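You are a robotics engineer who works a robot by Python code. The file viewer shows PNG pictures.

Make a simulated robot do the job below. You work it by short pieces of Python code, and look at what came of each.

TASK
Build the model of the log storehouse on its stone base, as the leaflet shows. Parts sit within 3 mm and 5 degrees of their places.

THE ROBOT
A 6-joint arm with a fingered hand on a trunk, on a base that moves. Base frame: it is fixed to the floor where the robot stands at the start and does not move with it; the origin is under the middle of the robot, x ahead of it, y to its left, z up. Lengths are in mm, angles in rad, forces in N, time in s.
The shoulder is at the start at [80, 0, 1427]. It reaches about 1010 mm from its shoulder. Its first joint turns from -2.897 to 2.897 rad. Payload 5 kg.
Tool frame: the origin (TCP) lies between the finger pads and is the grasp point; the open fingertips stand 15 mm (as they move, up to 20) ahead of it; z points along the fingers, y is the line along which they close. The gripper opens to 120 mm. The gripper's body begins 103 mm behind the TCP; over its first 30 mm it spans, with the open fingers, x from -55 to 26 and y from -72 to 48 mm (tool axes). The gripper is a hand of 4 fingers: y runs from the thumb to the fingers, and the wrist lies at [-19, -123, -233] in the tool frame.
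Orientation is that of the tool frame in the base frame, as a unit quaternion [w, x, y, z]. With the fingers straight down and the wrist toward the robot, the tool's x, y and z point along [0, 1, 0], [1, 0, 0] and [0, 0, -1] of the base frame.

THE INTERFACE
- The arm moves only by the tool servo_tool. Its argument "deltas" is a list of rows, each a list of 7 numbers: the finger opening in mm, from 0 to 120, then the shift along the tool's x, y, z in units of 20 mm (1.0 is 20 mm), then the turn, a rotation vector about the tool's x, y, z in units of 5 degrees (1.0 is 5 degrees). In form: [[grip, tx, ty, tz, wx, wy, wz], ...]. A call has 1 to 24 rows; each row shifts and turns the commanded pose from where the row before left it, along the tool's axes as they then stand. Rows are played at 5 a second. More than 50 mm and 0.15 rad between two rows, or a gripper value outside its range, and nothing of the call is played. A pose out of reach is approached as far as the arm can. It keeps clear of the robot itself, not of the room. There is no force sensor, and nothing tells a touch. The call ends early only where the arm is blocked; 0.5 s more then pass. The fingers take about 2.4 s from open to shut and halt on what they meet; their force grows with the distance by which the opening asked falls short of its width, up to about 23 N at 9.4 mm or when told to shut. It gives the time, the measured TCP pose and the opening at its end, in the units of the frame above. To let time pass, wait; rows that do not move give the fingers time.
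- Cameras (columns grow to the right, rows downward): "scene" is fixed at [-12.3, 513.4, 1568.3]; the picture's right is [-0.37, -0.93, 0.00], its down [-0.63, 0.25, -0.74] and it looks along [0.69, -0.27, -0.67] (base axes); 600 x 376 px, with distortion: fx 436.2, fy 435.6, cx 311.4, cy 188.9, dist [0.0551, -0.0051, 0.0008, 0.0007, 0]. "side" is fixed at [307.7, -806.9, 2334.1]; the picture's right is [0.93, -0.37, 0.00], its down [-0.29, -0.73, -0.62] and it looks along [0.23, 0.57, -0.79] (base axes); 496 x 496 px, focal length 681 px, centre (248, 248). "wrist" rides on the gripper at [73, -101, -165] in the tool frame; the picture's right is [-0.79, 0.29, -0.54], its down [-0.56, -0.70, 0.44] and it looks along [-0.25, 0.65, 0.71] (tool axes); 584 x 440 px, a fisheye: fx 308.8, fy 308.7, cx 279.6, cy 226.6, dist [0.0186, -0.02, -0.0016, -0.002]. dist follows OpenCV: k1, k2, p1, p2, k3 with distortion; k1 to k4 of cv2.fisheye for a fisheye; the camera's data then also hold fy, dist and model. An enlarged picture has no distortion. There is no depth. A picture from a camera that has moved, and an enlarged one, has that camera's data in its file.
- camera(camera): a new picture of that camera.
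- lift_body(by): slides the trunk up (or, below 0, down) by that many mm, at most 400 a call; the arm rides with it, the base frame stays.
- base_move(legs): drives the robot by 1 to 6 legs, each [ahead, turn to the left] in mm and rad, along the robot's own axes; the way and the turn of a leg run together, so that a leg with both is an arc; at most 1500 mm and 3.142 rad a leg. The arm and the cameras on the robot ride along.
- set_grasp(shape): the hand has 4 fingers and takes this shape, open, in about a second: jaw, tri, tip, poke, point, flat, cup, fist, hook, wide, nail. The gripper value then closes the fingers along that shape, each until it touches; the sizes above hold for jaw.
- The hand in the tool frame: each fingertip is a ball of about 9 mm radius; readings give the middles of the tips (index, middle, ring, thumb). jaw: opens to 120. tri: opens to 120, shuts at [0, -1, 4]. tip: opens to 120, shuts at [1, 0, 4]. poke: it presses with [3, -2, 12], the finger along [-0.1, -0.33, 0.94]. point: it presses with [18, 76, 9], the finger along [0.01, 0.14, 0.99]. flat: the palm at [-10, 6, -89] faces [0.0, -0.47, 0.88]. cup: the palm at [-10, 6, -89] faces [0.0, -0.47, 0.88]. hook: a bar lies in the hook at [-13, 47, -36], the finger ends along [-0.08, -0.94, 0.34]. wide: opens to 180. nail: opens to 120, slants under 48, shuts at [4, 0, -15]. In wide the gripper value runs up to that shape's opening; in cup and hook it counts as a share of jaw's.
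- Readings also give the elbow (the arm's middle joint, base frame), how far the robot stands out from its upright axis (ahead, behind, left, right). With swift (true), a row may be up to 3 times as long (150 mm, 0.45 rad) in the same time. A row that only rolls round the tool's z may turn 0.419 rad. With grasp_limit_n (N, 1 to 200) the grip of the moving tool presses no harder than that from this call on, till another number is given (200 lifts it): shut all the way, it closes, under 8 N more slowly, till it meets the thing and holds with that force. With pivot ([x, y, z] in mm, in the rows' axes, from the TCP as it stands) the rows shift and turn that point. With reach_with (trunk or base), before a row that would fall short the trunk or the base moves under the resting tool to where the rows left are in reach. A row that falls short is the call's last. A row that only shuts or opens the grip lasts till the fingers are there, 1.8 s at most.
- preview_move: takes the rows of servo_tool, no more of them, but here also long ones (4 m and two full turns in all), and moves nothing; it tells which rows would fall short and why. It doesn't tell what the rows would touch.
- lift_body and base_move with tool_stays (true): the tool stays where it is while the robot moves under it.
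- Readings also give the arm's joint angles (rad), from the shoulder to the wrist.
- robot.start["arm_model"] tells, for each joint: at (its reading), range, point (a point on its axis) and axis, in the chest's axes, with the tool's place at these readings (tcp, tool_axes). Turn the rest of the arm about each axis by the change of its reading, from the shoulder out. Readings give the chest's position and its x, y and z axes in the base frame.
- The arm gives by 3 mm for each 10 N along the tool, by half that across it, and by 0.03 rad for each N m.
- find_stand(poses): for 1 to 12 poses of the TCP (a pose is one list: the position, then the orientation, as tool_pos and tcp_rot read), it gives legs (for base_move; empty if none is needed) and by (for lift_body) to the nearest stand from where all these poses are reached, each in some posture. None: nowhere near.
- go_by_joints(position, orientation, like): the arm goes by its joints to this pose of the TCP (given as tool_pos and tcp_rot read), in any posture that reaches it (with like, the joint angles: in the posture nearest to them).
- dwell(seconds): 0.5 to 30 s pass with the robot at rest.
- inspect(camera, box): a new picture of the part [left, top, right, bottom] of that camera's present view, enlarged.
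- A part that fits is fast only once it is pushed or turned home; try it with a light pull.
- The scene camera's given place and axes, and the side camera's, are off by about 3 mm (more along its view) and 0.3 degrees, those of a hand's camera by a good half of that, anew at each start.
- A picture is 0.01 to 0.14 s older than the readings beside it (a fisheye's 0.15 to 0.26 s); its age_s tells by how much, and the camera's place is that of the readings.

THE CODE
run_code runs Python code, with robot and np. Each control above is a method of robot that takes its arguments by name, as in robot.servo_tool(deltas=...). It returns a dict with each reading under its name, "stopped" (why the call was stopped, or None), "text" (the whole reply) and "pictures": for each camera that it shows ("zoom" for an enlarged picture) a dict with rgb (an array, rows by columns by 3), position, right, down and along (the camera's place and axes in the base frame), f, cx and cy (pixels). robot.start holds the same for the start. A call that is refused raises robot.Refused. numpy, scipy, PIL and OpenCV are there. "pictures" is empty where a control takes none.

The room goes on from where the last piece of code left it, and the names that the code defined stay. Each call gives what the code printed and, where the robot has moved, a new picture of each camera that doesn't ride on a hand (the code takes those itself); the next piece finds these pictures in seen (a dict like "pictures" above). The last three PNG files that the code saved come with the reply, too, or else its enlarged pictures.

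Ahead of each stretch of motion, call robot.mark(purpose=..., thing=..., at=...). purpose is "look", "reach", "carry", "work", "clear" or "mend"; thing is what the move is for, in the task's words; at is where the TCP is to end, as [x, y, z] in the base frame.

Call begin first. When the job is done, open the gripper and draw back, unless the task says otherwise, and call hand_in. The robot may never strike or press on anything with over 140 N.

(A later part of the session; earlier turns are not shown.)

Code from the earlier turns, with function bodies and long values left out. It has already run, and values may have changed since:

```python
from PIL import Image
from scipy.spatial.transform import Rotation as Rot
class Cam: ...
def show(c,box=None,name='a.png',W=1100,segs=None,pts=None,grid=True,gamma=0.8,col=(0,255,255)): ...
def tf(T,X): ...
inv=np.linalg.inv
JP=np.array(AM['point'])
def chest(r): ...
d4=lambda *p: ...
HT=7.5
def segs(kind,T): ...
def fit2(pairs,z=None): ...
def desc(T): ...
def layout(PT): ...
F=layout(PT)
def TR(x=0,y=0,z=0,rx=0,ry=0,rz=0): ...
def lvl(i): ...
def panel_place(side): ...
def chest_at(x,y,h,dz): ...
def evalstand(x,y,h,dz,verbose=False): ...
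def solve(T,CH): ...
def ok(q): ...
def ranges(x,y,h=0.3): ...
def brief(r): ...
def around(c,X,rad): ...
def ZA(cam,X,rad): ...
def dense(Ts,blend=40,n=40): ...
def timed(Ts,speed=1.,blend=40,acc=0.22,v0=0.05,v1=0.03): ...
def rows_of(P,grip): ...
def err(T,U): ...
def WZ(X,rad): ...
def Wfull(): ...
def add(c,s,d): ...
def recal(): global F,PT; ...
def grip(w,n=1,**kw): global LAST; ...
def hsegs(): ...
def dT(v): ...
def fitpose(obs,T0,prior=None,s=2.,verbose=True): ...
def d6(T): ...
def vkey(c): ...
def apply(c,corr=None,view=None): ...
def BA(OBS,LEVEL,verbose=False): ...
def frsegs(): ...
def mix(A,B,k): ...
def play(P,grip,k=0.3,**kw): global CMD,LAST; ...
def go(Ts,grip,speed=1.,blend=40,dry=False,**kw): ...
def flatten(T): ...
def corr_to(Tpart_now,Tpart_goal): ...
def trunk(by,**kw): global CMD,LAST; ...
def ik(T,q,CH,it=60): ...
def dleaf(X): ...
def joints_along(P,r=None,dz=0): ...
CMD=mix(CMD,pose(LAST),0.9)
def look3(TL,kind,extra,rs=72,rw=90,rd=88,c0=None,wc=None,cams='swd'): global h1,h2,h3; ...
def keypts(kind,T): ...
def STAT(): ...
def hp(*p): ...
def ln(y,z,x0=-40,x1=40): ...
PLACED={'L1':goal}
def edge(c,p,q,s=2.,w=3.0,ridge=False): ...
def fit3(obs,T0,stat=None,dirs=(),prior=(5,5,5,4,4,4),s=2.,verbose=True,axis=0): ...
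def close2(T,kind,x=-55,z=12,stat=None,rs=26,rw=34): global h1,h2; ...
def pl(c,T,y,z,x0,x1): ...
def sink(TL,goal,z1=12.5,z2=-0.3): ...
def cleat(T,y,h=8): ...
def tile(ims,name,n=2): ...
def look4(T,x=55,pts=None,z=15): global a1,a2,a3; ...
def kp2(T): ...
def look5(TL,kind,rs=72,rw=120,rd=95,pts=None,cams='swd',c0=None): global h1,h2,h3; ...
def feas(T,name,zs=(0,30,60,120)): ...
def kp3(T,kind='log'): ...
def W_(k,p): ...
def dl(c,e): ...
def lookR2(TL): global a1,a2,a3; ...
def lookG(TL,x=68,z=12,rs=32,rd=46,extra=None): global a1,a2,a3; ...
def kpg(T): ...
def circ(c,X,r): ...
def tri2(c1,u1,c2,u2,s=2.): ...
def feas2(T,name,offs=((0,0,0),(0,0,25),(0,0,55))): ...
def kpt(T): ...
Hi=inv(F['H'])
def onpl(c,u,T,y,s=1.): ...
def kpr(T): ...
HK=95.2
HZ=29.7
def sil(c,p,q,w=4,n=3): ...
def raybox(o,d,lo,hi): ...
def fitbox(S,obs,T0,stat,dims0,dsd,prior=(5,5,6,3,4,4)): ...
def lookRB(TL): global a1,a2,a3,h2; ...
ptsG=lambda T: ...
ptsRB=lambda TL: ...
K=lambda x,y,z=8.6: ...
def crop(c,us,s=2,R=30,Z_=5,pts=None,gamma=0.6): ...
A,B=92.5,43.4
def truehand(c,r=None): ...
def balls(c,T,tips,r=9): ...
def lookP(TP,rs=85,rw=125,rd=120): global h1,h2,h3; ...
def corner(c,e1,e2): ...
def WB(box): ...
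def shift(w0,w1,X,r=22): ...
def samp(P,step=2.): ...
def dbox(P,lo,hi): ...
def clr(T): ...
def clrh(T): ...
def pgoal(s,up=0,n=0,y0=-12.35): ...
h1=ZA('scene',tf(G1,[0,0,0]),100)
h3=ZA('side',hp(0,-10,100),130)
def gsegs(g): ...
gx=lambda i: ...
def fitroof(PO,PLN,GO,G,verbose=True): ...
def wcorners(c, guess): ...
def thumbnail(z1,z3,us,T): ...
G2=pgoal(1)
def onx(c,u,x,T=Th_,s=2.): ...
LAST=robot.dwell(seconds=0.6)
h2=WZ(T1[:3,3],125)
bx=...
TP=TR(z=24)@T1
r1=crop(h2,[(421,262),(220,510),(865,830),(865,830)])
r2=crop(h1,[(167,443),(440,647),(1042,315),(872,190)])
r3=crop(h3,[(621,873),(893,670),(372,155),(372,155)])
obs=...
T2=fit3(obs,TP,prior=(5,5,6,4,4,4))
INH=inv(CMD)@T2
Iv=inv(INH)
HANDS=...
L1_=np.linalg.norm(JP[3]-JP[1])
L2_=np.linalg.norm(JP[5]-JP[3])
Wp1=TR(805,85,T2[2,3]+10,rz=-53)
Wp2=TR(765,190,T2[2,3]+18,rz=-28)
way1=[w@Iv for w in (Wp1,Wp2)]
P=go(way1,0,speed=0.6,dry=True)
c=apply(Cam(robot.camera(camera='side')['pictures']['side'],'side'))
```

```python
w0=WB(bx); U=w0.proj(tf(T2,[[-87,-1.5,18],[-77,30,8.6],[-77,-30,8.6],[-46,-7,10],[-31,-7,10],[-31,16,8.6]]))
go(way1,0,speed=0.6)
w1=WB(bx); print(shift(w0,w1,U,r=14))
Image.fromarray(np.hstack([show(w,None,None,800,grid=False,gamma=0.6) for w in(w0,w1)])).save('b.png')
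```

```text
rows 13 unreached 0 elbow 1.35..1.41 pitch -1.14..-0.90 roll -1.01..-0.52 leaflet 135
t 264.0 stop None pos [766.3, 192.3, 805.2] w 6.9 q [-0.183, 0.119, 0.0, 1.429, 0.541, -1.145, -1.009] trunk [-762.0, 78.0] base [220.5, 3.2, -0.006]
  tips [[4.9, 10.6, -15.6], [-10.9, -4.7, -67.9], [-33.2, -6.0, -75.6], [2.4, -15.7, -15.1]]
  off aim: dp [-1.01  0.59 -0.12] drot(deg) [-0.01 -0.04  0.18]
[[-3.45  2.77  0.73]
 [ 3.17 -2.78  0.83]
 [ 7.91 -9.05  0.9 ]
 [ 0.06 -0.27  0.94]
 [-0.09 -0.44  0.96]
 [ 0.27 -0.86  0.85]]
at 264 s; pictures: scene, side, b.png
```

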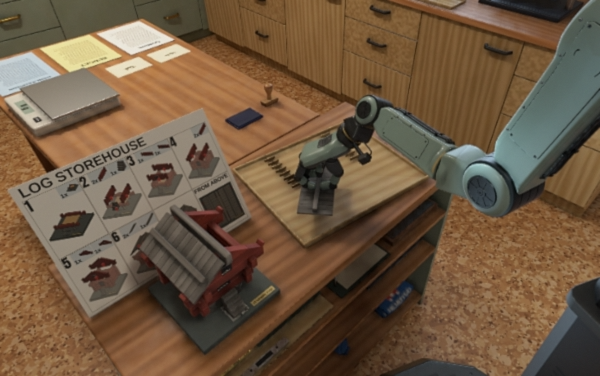

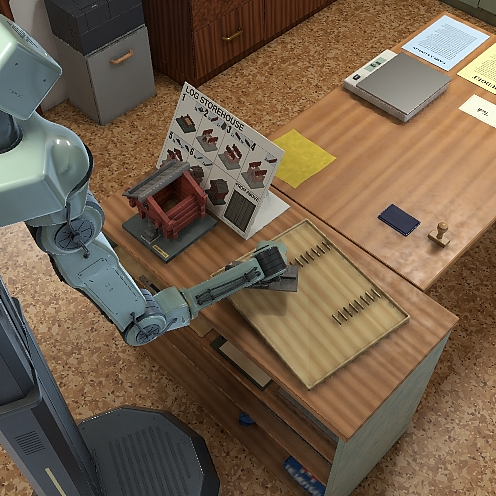

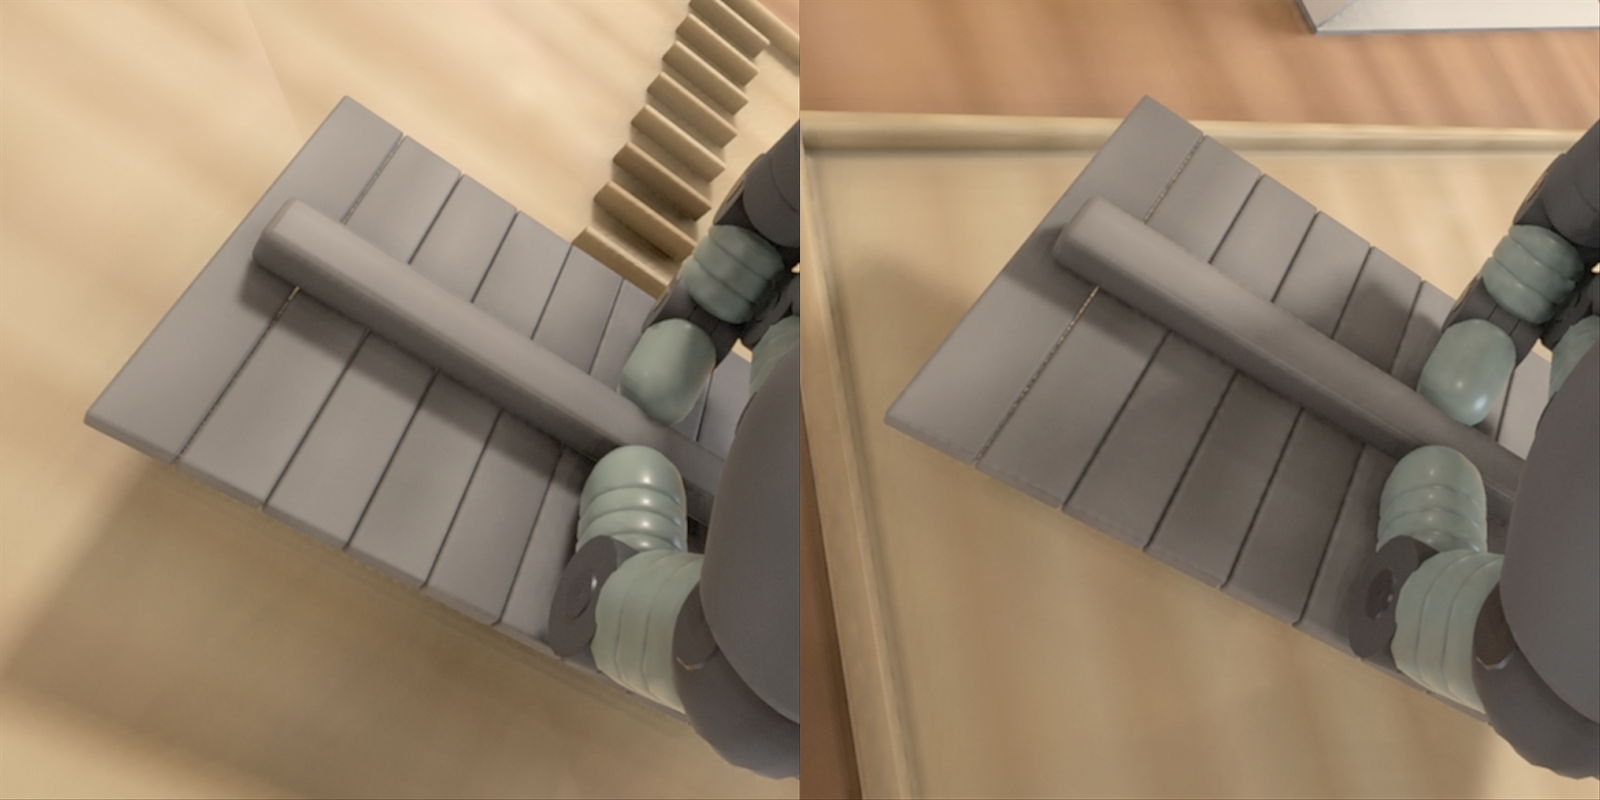

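```python
HT_=lambda *a,**k:F['H']@TR(*a,**k)
Hov=pgoal(1,up=1.5,n=14); print(d6(Hi@Hov))
way2=[w@Iv for w in (HT_(310,8,45,rz=50),HT_(200,-8,125,rz=76),HT_(108,-12.4,141,rx=7,rz=90),HT_(70,-12.4,131,rx=24,rz=90.2),Hov)]
P=go(way2,0,speed=0.65,blend=30,dry=True)
for T in P: print(np.round(tf(Hi,(T@INH)[:3,3]),0), 'clr %.0f hand %.0f leaf %.0f'%(clr(T@INH),clrh(T),dleaf(segs('panel',T@INH).reshape(-1,3)).min()), Rot.from_matrix((Hi@T@INH)[:3,:3]).as_euler('xyz',degrees=True).round(0))
print(robot.preview_move(deltas=rows_of(P,0)[:24])['text'][:600])
```

```text
xyz [ 51.92 -12.17 120.31] rxyz [33.45  0.   90.2 ]
rows 20 unreached 0 elbow 1.21..1.64 pitch -1.63..-1.14 roll -1.56..-1.02 leaflet 86
[361.  18.  -5.] clr 185 hand 220 leaf 135 [ 0. -0. 38.]
[356.  17.   0.] clr 180 hand 214 leaf 138 [ 0. -0. 39.]
[345.  15.  12.] clr 167 hand 202 leaf 145 [ 0. -0. 42.]
[326.  11.  29.] clr 145 hand 184 leaf 158 [ 0. -0. 46.]
[305.   7.  48.] clr 123 hand 162 leaf 136 [ 0. -0. 51.]
[284.   4.  64.] clr 104 hand 142 leaf 114 [ 0. -0. 56.]
[264.   1.  79.] clr 86 hand 126 leaf 96 [ 0. -0. 61.]
[243.  -2.  94.] clr 70 hand 113 leaf 86 [ 0. -0. 66.]
[223.  -5. 109.] clr 59 hand 103 leaf 88 [ 0.  0. 71.]
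[200.  -7. 121.] clr 52 hand 94 leaf 97 [ 1.  0. 75.]
[173.  -9. 130.] clr 48 hand 86 leaf 106 [ 2.  0. 80.]
[145. -11. 135.] clr 45 hand 82 leaf 113 [ 4.  0. 84.]
[117. -12. 139.] clr 42 hand 72 leaf 115 [ 7.  0. 88.]
[ 98. -12. 138.] clr 35 hand 57 leaf 114 [11.  0. 90.]
[ 88. -12. 136.] clr 30 hand 49 leaf 111 [16.  0. 90.]
[ 77. -12. 133.] clr 25 hand 41 leaf 108 [21.  0. 90.]
[ 68. -12. 129.] clr 20 hand 35 leaf 105 [25.  0. 90.]
[ 61. -12. 126.] clr 13 hand 30 leaf 102 [29.  0. 90.]
[ 56. -12. 123.] clr 8 hand 26 leaf 100 [31.  0. 90.]
[ 53. -12. 121.] clr 6 hand 24 leaf 98 [33.  0. 90.]
[ 52. -12. 120.] clr 6 hand 23 leaf 98 [33.  0. 90.]
every row is in reach
fingertips at the last pose, as now bent (base frame): [[610.0, 460.0, 949.0], [641.0, 427.0, 985.0], [664.0, 430.0, 990.0], [620.0, 440.0, 935.0]]
at 264 s; pictures: scene, side
```

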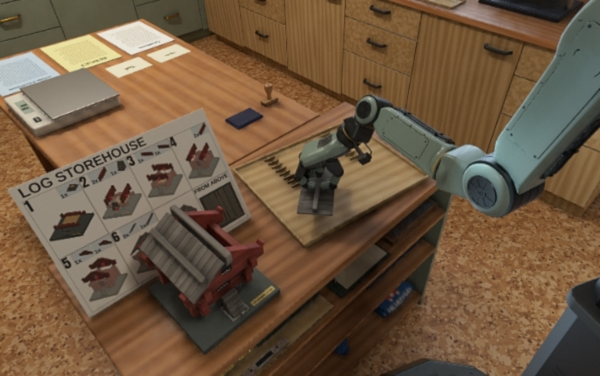

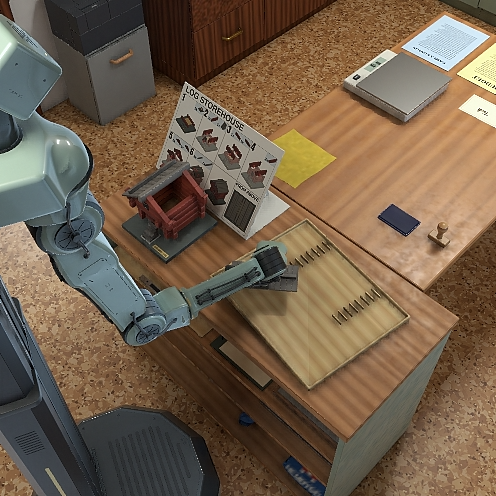

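```python
Hov=pgoal(1,up=1.5,n=17)
way2=[w@Iv for w in (HT_(310,8,45,rz=50),HT_(200,-8,125,rz=76),HT_(108,-12.4,142,rx=7,rz=90),HT_(72,-12.4,133,rx=24,rz=90.2),Hov)]
go(way2,0,speed=0.65,blend=30)
w2=WB(bx); print(shift(w1,w2,U,r=14))
TP=CMD@INH
pts=np.r_[keypts('panel',TP),tf(PLACED['GW'],[[HK,y,HZ] for y in(-HT,HT)]),tf(PLACED['GP'],[[HK,y,HZ] for y in(-HT,HT)]),keypts('panel',PLACED['p1'])]
h2=WZ(tf(TP,[0,10,0]),135); show(h2,None,'b.png',1168,grid=False,pts=pts,gamma=0.7)
h1=ZA('scene',tf(TP,[0,10,0]),90); show(h1,None,'a.png',1200,grid=False,pts=pts,gamma=0.65)
h3=ZA('side',tf(TP,[0,10,0]),125); show(h3,None,'c.png',992,grid=False,pts=pts,gamma=0.65)
```

```text
rows 20 unreached 0 elbow 1.22..1.64 pitch -1.63..-1.14 roll -1.55..-1.02 leaflet 86
t 268.3 stop None pos [615.5, 461.0, 932.6] w 6.9 q [-0.55, 0.288, 0.0, 1.257, 1.243, -1.417, -1.536] trunk [-762.0, 78.0] base [220.5, 3.2, -0.006]
  tips [[4.9, 10.6, -15.6], [-10.9, -4.7, -67.9], [-33.2, -6.0, -75.6], [2.4, -15.7, -15.1]]
  off aim: dp [ 1.04  0.73 -0.96] drot(deg) [-0.09 -0.05 -0.26]
[[14.12  9.68  0.77]
 [-9.23  8.74  0.83]
 [-0.96 -2.99  0.67]
 [-0.43  1.57  0.83]
 [-1.02  3.87  0.88]
 [-0.83 -0.13  0.84]]
at 268 s; pictures: scene, side, b.png, a.png, c.png
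```

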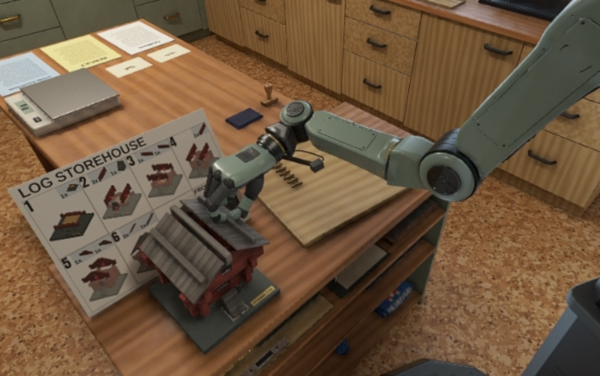

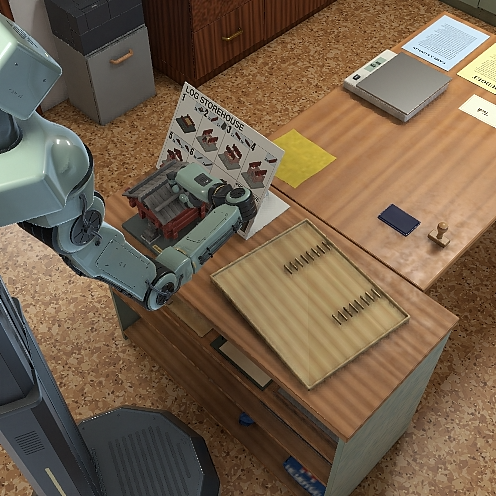

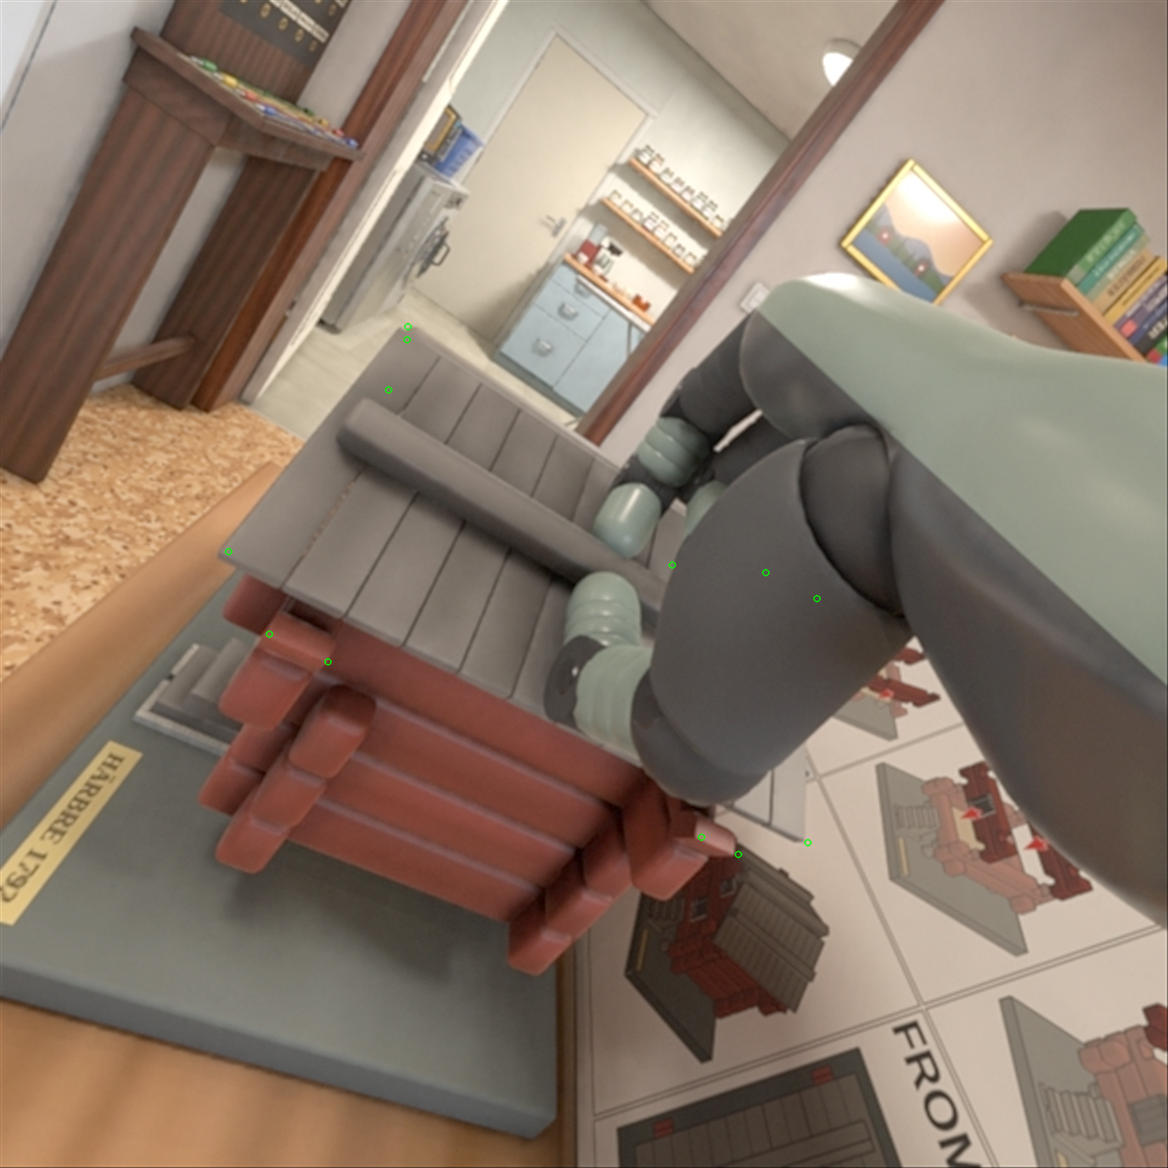

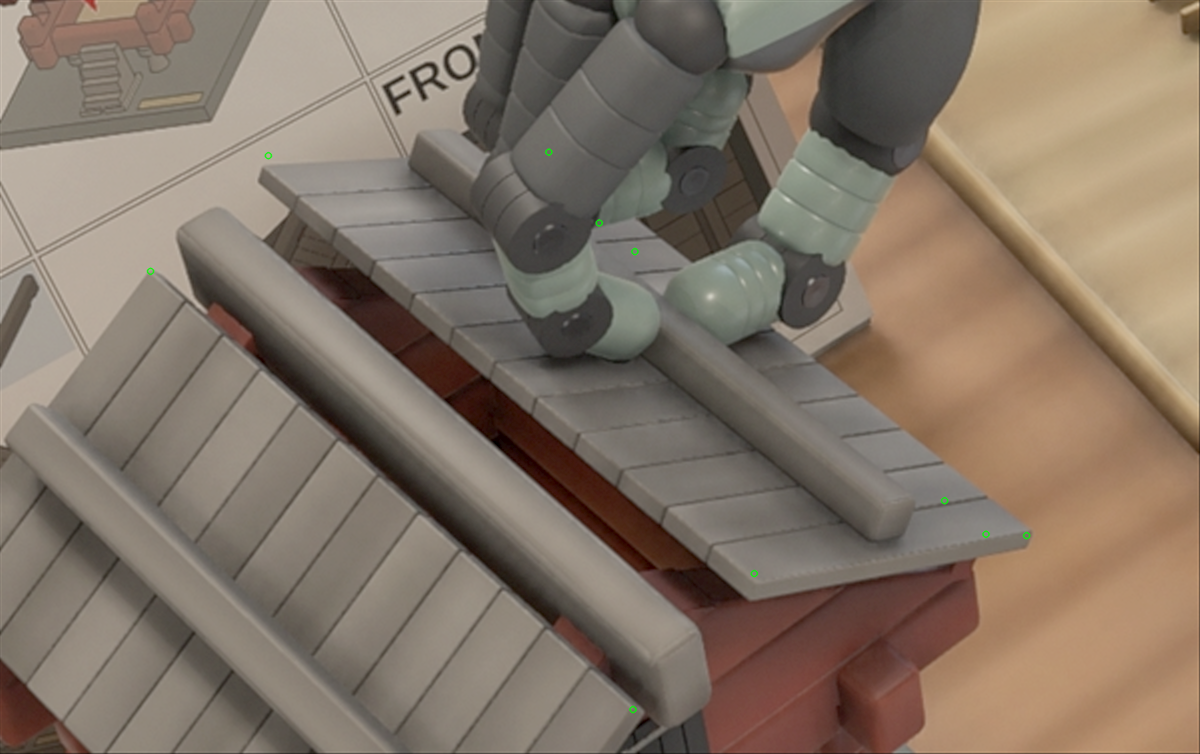

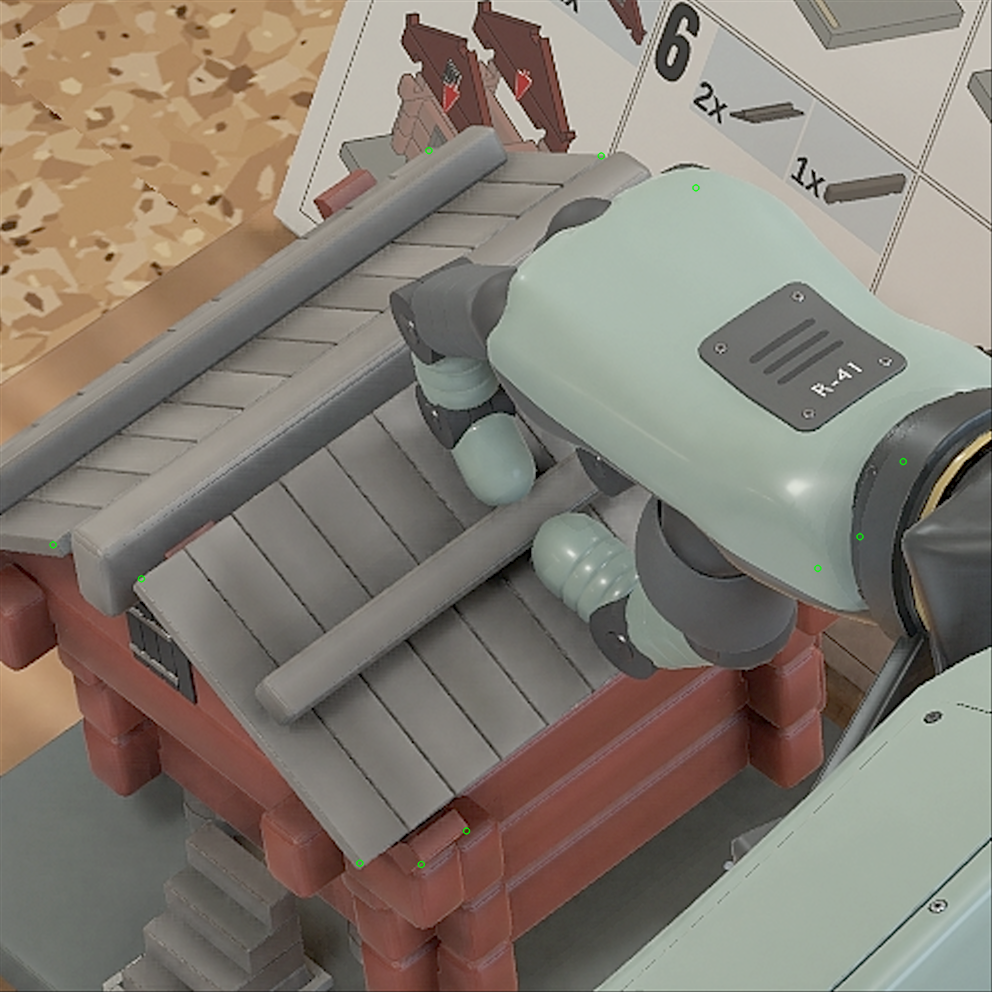

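```python
wa=WZ(tf(TP,[-75,-48,-2]),32); wc=WZ(tf(TP,[78,-48,-2]),32); wb=WZ(tf(TP,[-75,35,8]),30)
show(wa,None,'a.png',1168,grid=False,gamma=0.6); show(wc,None,'b.png',1168,grid=False,gamma=0.6)
r1=crop(wb,[tuple(2*wb.proj(tf(TP,K(-A,B)))[0])]*1,R=60,Z_=3)
r2=crop(h1,[(262,166),(752,582),(1030,533),(152,270)]); r3=crop(h3,[(134,584),(361,862),(420,862),(465,828)])
im=np.zeros((960,1200,3),np.uint8); im[:360,:360]=r1; im[360:660]=r2; im[660:]=r3; Image.fromarray(im).save('c.png')
```

```text
at 268 s; pictures: a.png, b.png, c.png
```

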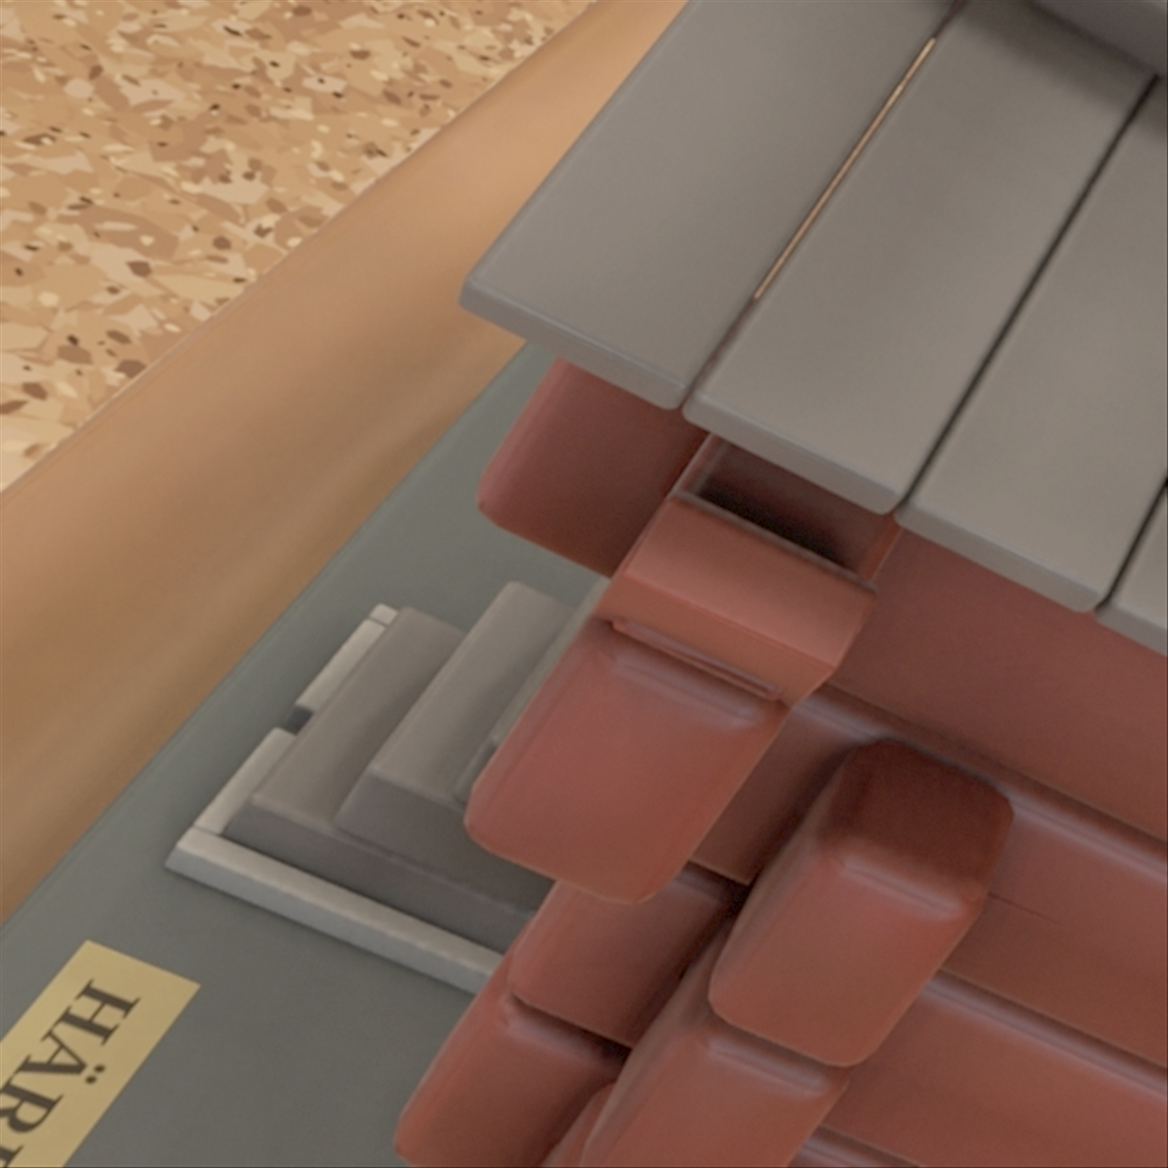

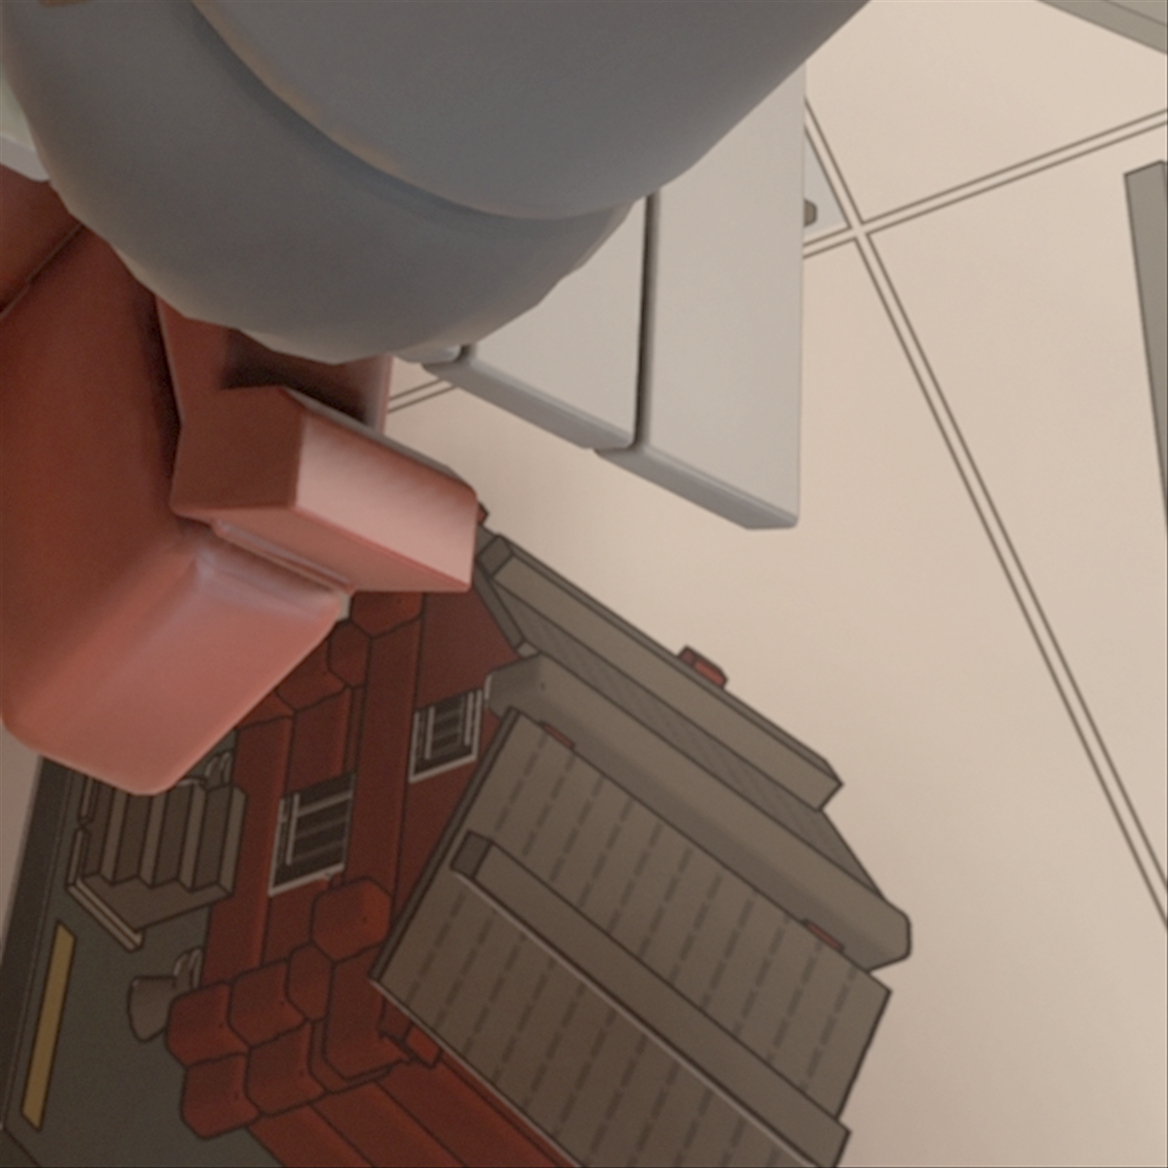

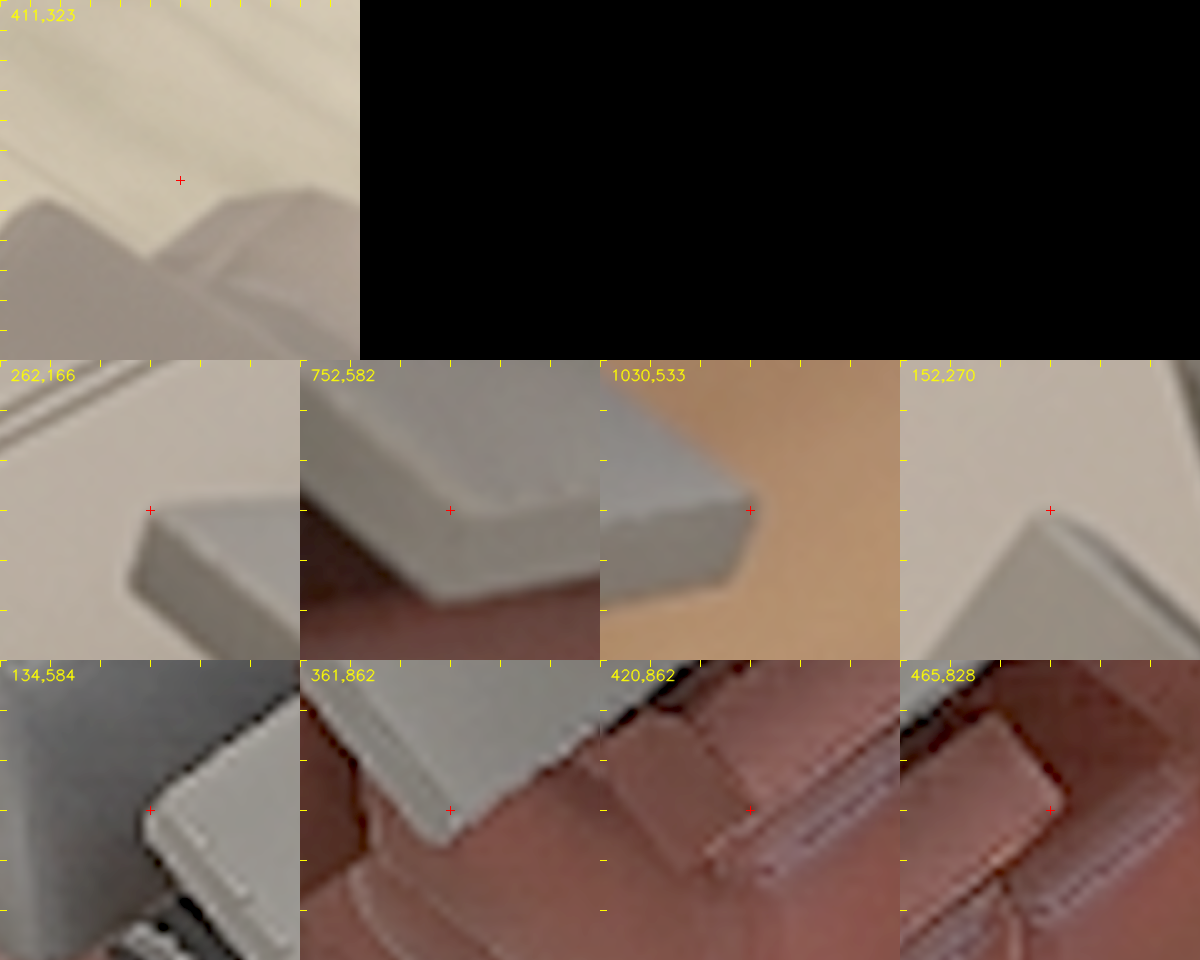

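```python
PO=[(wa,2,[((-1,-1,1),(466,281)),((-1,-1,0),(459,305)),((gx(1),-1,1),(693,392)),((gx(2),-1,1),(903,500)),((gx(3),-1,1),(1110,599))]),
    (wc,2,[((1,-1,1),(798,523)),((1,-1,0),(750,529)),((gx(11),-1,1),(638,444)),((gx(10),-1,1),(467,358))]),
    (wb,2,[((-1,1,1),(366,328.5))]),
    (h1,2,[((1,1,1),(263,164.5)),((1,1,0),(257,181)),((-1,1,1),(755,583.5)),((-1,1,0),(750,601.5)),((-1,-1,1),(1032.5,530)),((-1,-1,0),(1026.5,547.5))]),
    (h3,2,[((-1,1,1),(135,582)),((-1,-1,1),(363.5,865.5)),((-1,-1,0),(359,870))])]
GO=[(wa,2,'GW',[((HK,-HT,HZ),(622,568)),((HK,HT,HZ),(836,668)),((90.9,-HT,32.5),(668,497)),((90.9,HT,32.5),(876,598))]),
    (wc,2,'GP',[((HK,-HT,HZ),(295,506)),((HK,HT,HZ),(471,590)),((90.9,-HT,32.5),(302,403)),((90.9,HT,32.5),(476,491))]),
    (h3,2,'GW',[((HK,-HT,HZ),(421,862)),((HK,HT,HZ),(468.5,825.5))])]
T4,GG,dm=fitroof(PO,[],GO,TP)
print('vs seat',d6(inv(G2)@T4)); print('house',d6(Hi@T4))
```

```text
res [0.1 0.3 0.1 0.3 0.1 0.4 0.1 0.1 0.3 0.  0.1 0.1 0.1 0.4 0.  0.3 0.3 0.2 0.3 0.4 0.4 0.4 0.3 0.3 0.6 0.8 0.3 0.4 0.7]
panel vs goal [-0.93  0.12 -0.61 -2.07 -0.    0.62] sd [0.23 0.21 0.21 0.17 0.11 0.11] 
dims [92.37 43.93  4.5 ] view [ 0.59  0.85  0.8   0.27 -0.23  0.13] 
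GW [ 0.04  0.47  0.24  0.17 -0.06  0.12] GP [-0.29 -0.35  0.39  0.27 -0.14 -0.11]
GW peak in panel frame (z from underside) [-66.01  47.43 -14.1 ]
GW hook foot in panel frame (z from underside) [-66.71 -43.77 -17.35]
GP peak in panel frame (z from underside) [ 68.29  46.79 -14.39]
GP hook foot in panel frame (z from underside) [ 67.77 -44.41 -17.53]
vs seat xyz [-0.55  1.52 16.11] rxyz [-2.11 -0.04  0.55]
house xyz [ 53.07 -12.72 122.08] rxyz [31.34 -0.33 90.64]
at 268 s; pictures: none, as the robot has not moved
```

```python
def seat_from(GG,s=1):
    pk={g:tf(GG[g],(s*7.85,0,76.3)) for g in GG}; ft={g:tf(GG[g],(s*84,0,26)) for g in GG}
    ex=(pk['GP']+ft['GP']-pk['GW']-ft['GW']); ex/=np.linalg.norm(ex)
    up=(pk['GP']+pk['GW']-ft['GP']-ft['GW']); up-=ex*(up@ex); up/=np.linalg.norm(up); ey=s*up; ez=np.cross(ex,ey)
    o=(ft['GP']+ft['GW'])/2+up*43.85-ez*4.6; o+=ex*(((pk['GP']+ft['GP']+pk['GW']+ft['GW'])/4-o)@ex)
    T=np.eye(4); T[:3,:3]=np.c_[ex,ey,ez]; T[:3,3]=o; return T
S2=seat_from(GG); print('seat vs G2',d6(inv(G2)@S2)); print('now vs seat',d6(inv(S2)@T4))
Tg=corr_to(T4,S2@TR(y=1.6,z=8))
play([CMD,mix(CMD,Tg,0.35),mix(CMD,Tg,0.75),Tg],0,k=0)
TP=S2@TR(y=1.6,z=8); INH=inv(CMD)@TP; HELD=('panel',INH)
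def look2(TP):
    global wa,wb,wc,h1,h3
    wa=WZ(tf(TP,[-75,-48,-2]),32); wc=WZ(tf(TP,[78,-48,-2]),32); wb=WZ(tf(TP,[-75,35,8]),30)
    h1=ZA('scene',tf(TP,[0,10,0]),90); h3=ZA('side',tf(TP,[-65,0,0]),70)
    pts=np.r_[tf(TP,[[x*92.6,y*43.85,z] for x in(-1,1) for y in(-1,1) for z in(4.6,8.8)])]
    Image.fromarray(np.hstack([show(w,None,None,876,grid=False,gamma=0.6,pts=pts) for w in(wa,wc)])).save('b.png')
    show(h1,None,'a.png',1200,grid=False,gamma=0.6,pts=pts); show(h3,None,'c.png',992,grid=False,gamma=0.6,pts=pts)
look2(TP)
```

```text
seat vs G2 xyz [0.28 0.83 0.22] rxyz [-0.1   0.05  0.27]
now vs seat xyz [-0.85  0.66 15.89] rxyz [-2.01 -0.09  0.28]
t 269.2 stop None pos [613.8, 464.6, 928.1] w 6.5 q [-0.55, 0.298, 0.0, 1.199, 1.286, -1.403, -1.587] trunk [-762.0, 78.0] base [220.5, 3.2, -0.006]
  tips [[5.2, 10.5, -13.3], [-10.9, -4.7, -67.9], [-33.2, -6.0, -75.6], [2.9, -15.9, -17.2]]
  off aim: dp [ 0.25 -0.74  0.93] drot(deg) [ 0.05  0.04 -0.04]
at 269 s; pictures: scene, side, b.png, a.png, c.png
```

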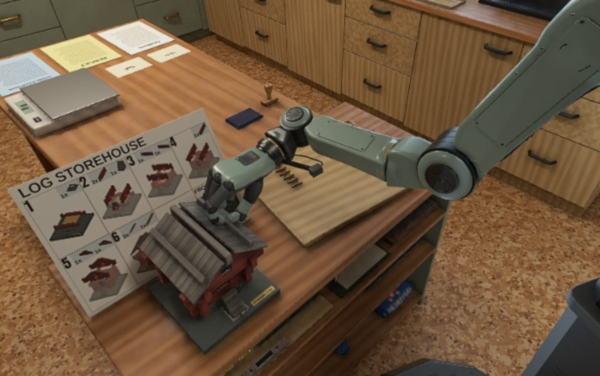

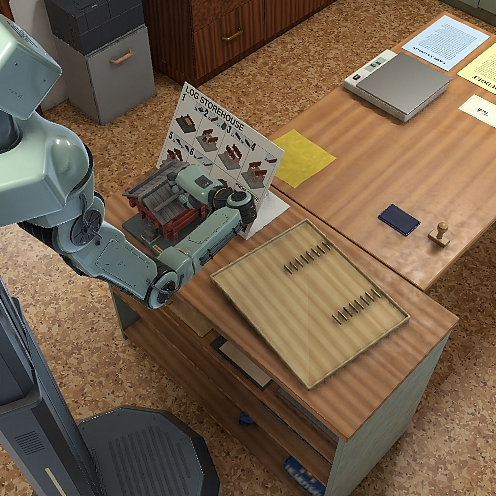

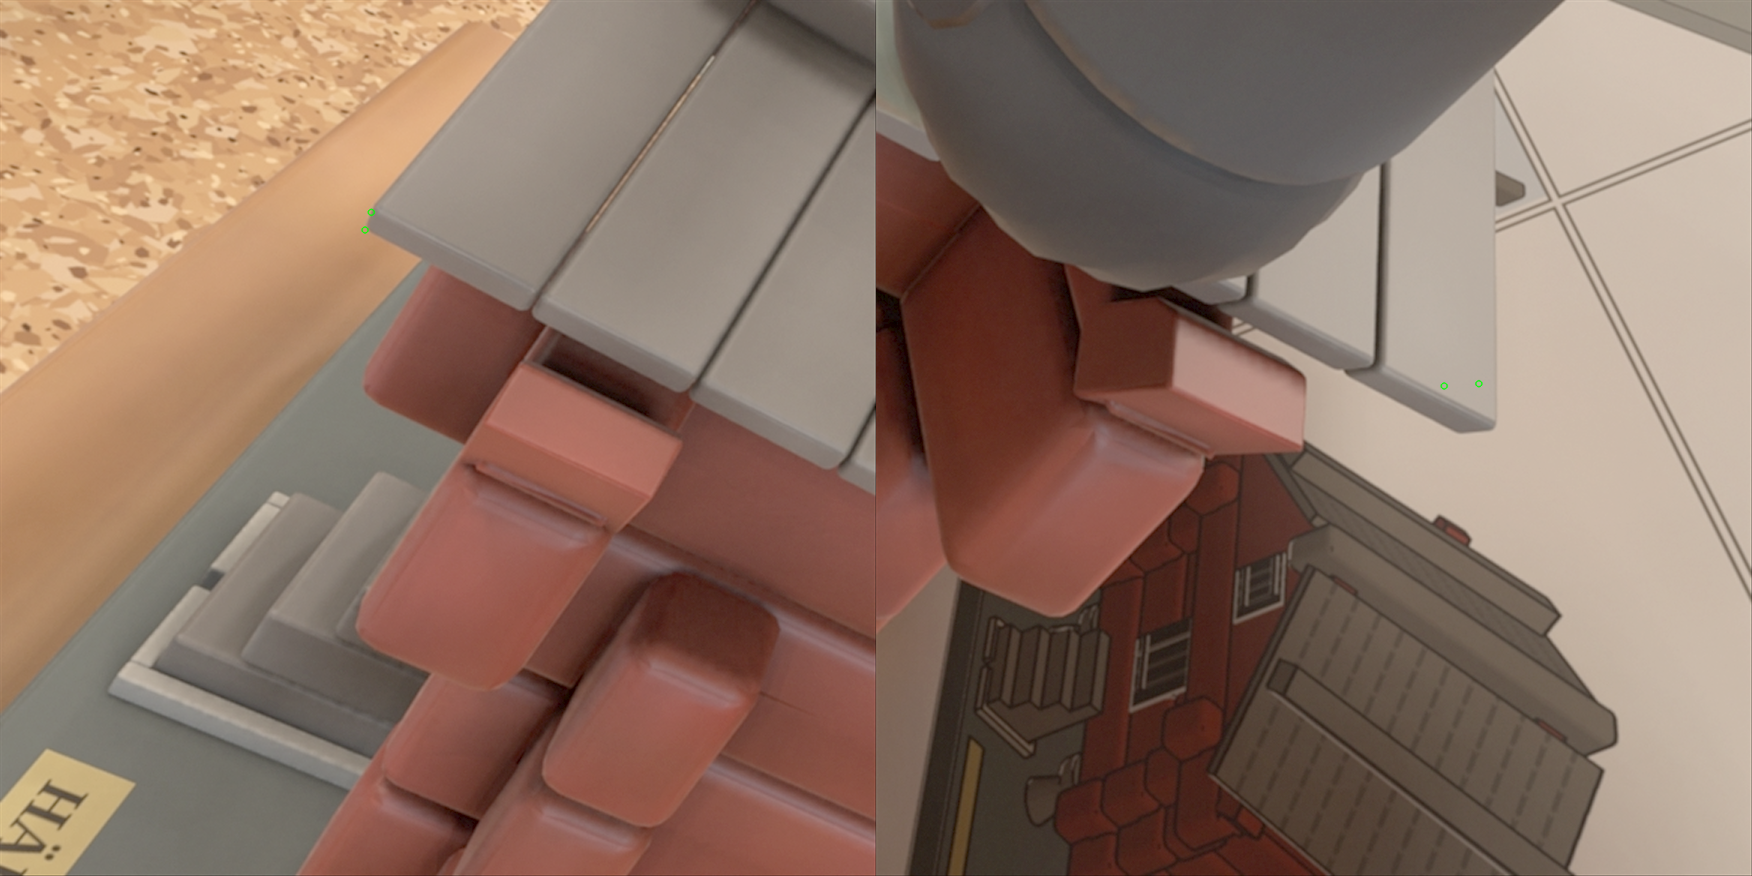

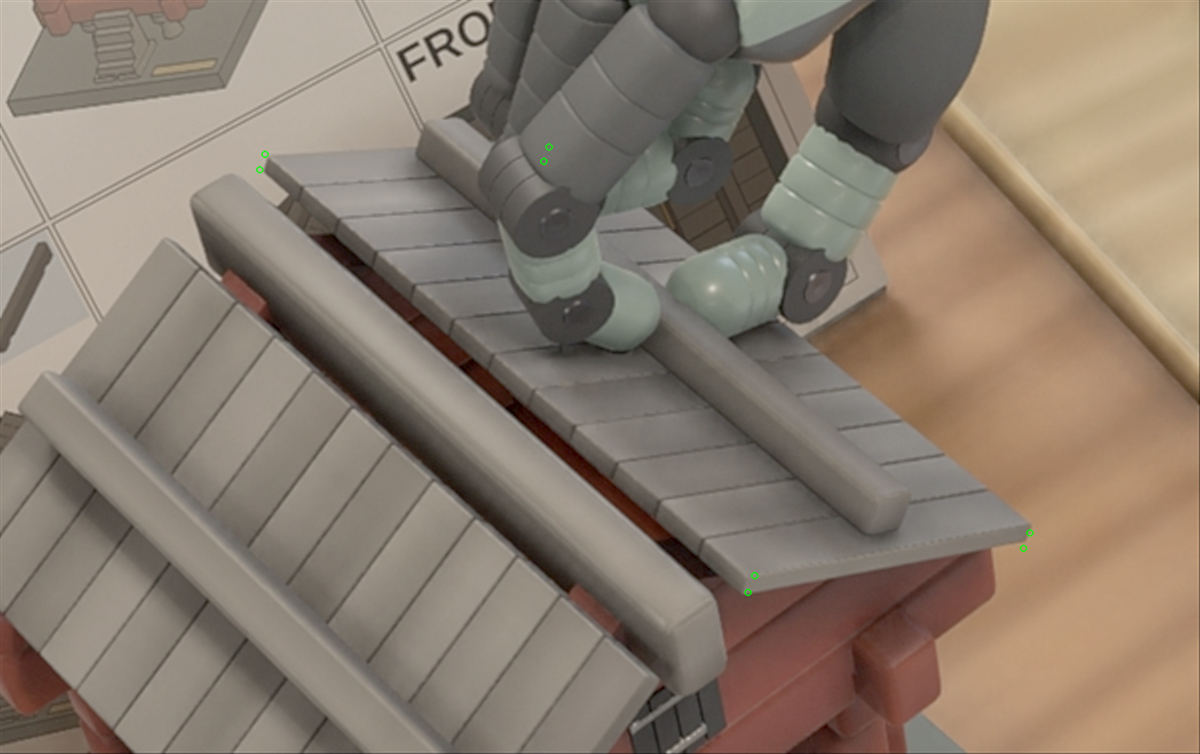

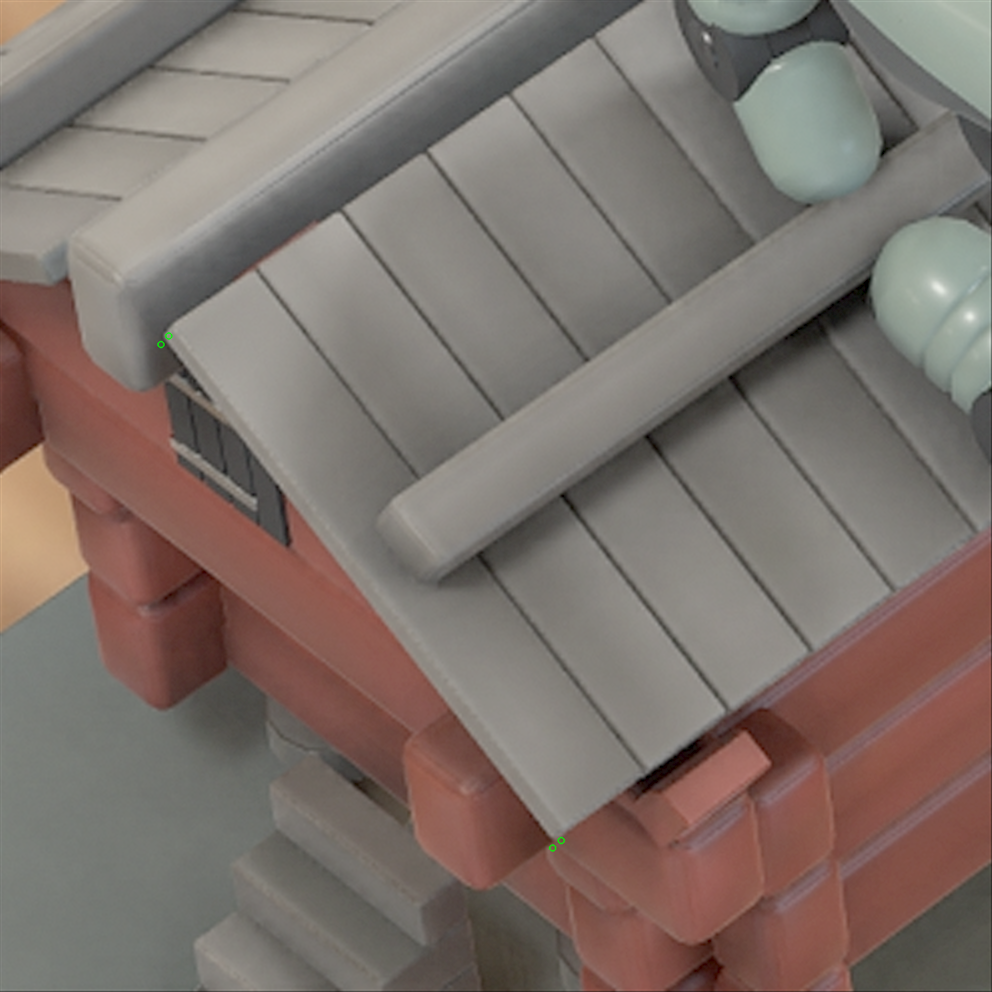

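```python
PO=[(wa,1.5,[((-1,-1,1),(375,213)),((-1,-1,0),(368,231)),((gx(1),-1,1),(539,298)),((gx(2),-1,1),(697,379)),((gx(3),-1,1),(849,454))]),
    (wc,1.5,[((1,-1,1),(619,428)),((1,-1,0),(583,433)),((gx(11),-1,1),(502,364)),((gx(10),-1,1),(374,298))]),
    (h1,2,[((1,1,1),(269,154)),((1,1,0),(264,171)),((-1,1,1),(752,577)),((-1,1,0),(746,594)),((-1,-1,1),(1030,525)),((-1,-1,0),(1024,541))]),
    (h3,2,[((-1,1,1),(168,330)),((-1,-1,1),(562,833)),((-1,-1,0),(554,841)),((gx(1),1,1),(256,269)),((gx(2),1,1),(341,211)),((gx(3),1,1),(426,153)),((gx(4),1,1),(510,95)),((gx(1),-1,1),(647,771)),((gx(2),-1,1),(729,712)),((gx(3),-1,1),(812,653)),((gx(4),-1,1),(896,593))])]
GO=[(wa,1.5,'GW',[((HK,-HT,HZ),(488,421)),((HK,HT,HZ),(650,495)),((90.9,-HT,32.5),(526,363)),((90.9,HT,32.5),(683,438))]),
    (wc,1.5,'GP',[((HK,-HT,HZ),(295,388)),((HK,HT,HZ),(427,451)),((90.9,-HT,32.5),(300,313)),((90.9,HT,32.5),(429,378))]),
    (h3,2,'GW',[((HK,-HT,HZ),(690,822)),((HK,HT,HZ),(772,764))])]
T5,GG,dm=fitroof(PO,[],GO,TP)
S2b=seat_from(GG); print('now vs seat',d6(inv(S2b)@T5)); print('now vs earlier seat',d6(inv(S2)@T5))
```

```text
res [0.4 0.3 0.1 0.2 0.4 0.3 0.2 0.2 0.4 0.1 0.2 0.8 0.9 0.2 0.1 0.5 0.1 0.1 0.3 0.2 0.2 0.2 0.2 0.1 0.2 0.4 0.5 0.2 0.2 0.4 0.3 0.4 0.5 0.3 0.3 0.3]
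panel vs goal [ 0.46 -0.99  0.47 -1.85 -0.03 -0.73] sd [0.16 0.14 0.17 0.2  0.1  0.1 ] 
dims [92.5  43.78  4.52] view [-0.92  0.99  0.84 -0.   -0.04  0.29] 
GW [ 0.53  0.37  0.72  0.09 -0.14  0.11] GP [-0.63 -0.75  0.24  0.29 -0.11 -0.17]
GW peak in panel frame (z from underside) [-68.12  45.96  -6.28]
GW hook foot in panel frame (z from underside) [-67.3  -45.25  -9.17]
GP peak in panel frame (z from underside) [65.74 47.93 -7.29]
GP hook foot in panel frame (z from underside) [ 66.75 -43.28 -10.23]
now vs seat xyz [0.68 0.55 8.29] rxyz [-1.82 -0.47 -0.83]
now vs earlier seat xyz [0.46 0.61 8.47] rxyz [-1.85 -0.04 -0.73]
at 269 s; pictures: none, as the robot has not moved
```

```python
Sm=mix(S2,S2b,0.6)
Ta=corr_to(T5,Sm@TR(y=1.4,z=7,rx=-0.6)); Tb=corr_to(T5,Sm@TR(y=1.3,z=3.5,rx=-0.6)); Tc=corr_to(T5,Sm@TR(y=0.9,z=0.8,rx=-0.5)); Td=corr_to(T5,Sm@TR(y=0.3,z=-0.7,rx=-0.3))
play([CMD,Ta,Tb,Tc,Td],0,k=0)
TP=Sm; look2(TP)
```

```text
t 270.3 stop None pos [611.2, 468.0, 921.6] w 6.7 q [-0.553, 0.312, 0.0, 1.141, 1.316, -1.403, -1.634] trunk [-762.0, 78.0] base [220.5, 3.2, -0.006]
  tips [[5.2, 10.5, -13.3], [-10.9, -4.7, -67.9], [-33.2, -6.0, -75.6], [3.3, -14.7, -16.6]]
  off aim: dp [ 0.13 -1.29  2.14] drot(deg) [-0.18 -0.17 -0.12]
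at 270 s; pictures: scene, side, b.png, a.png, c.png
```

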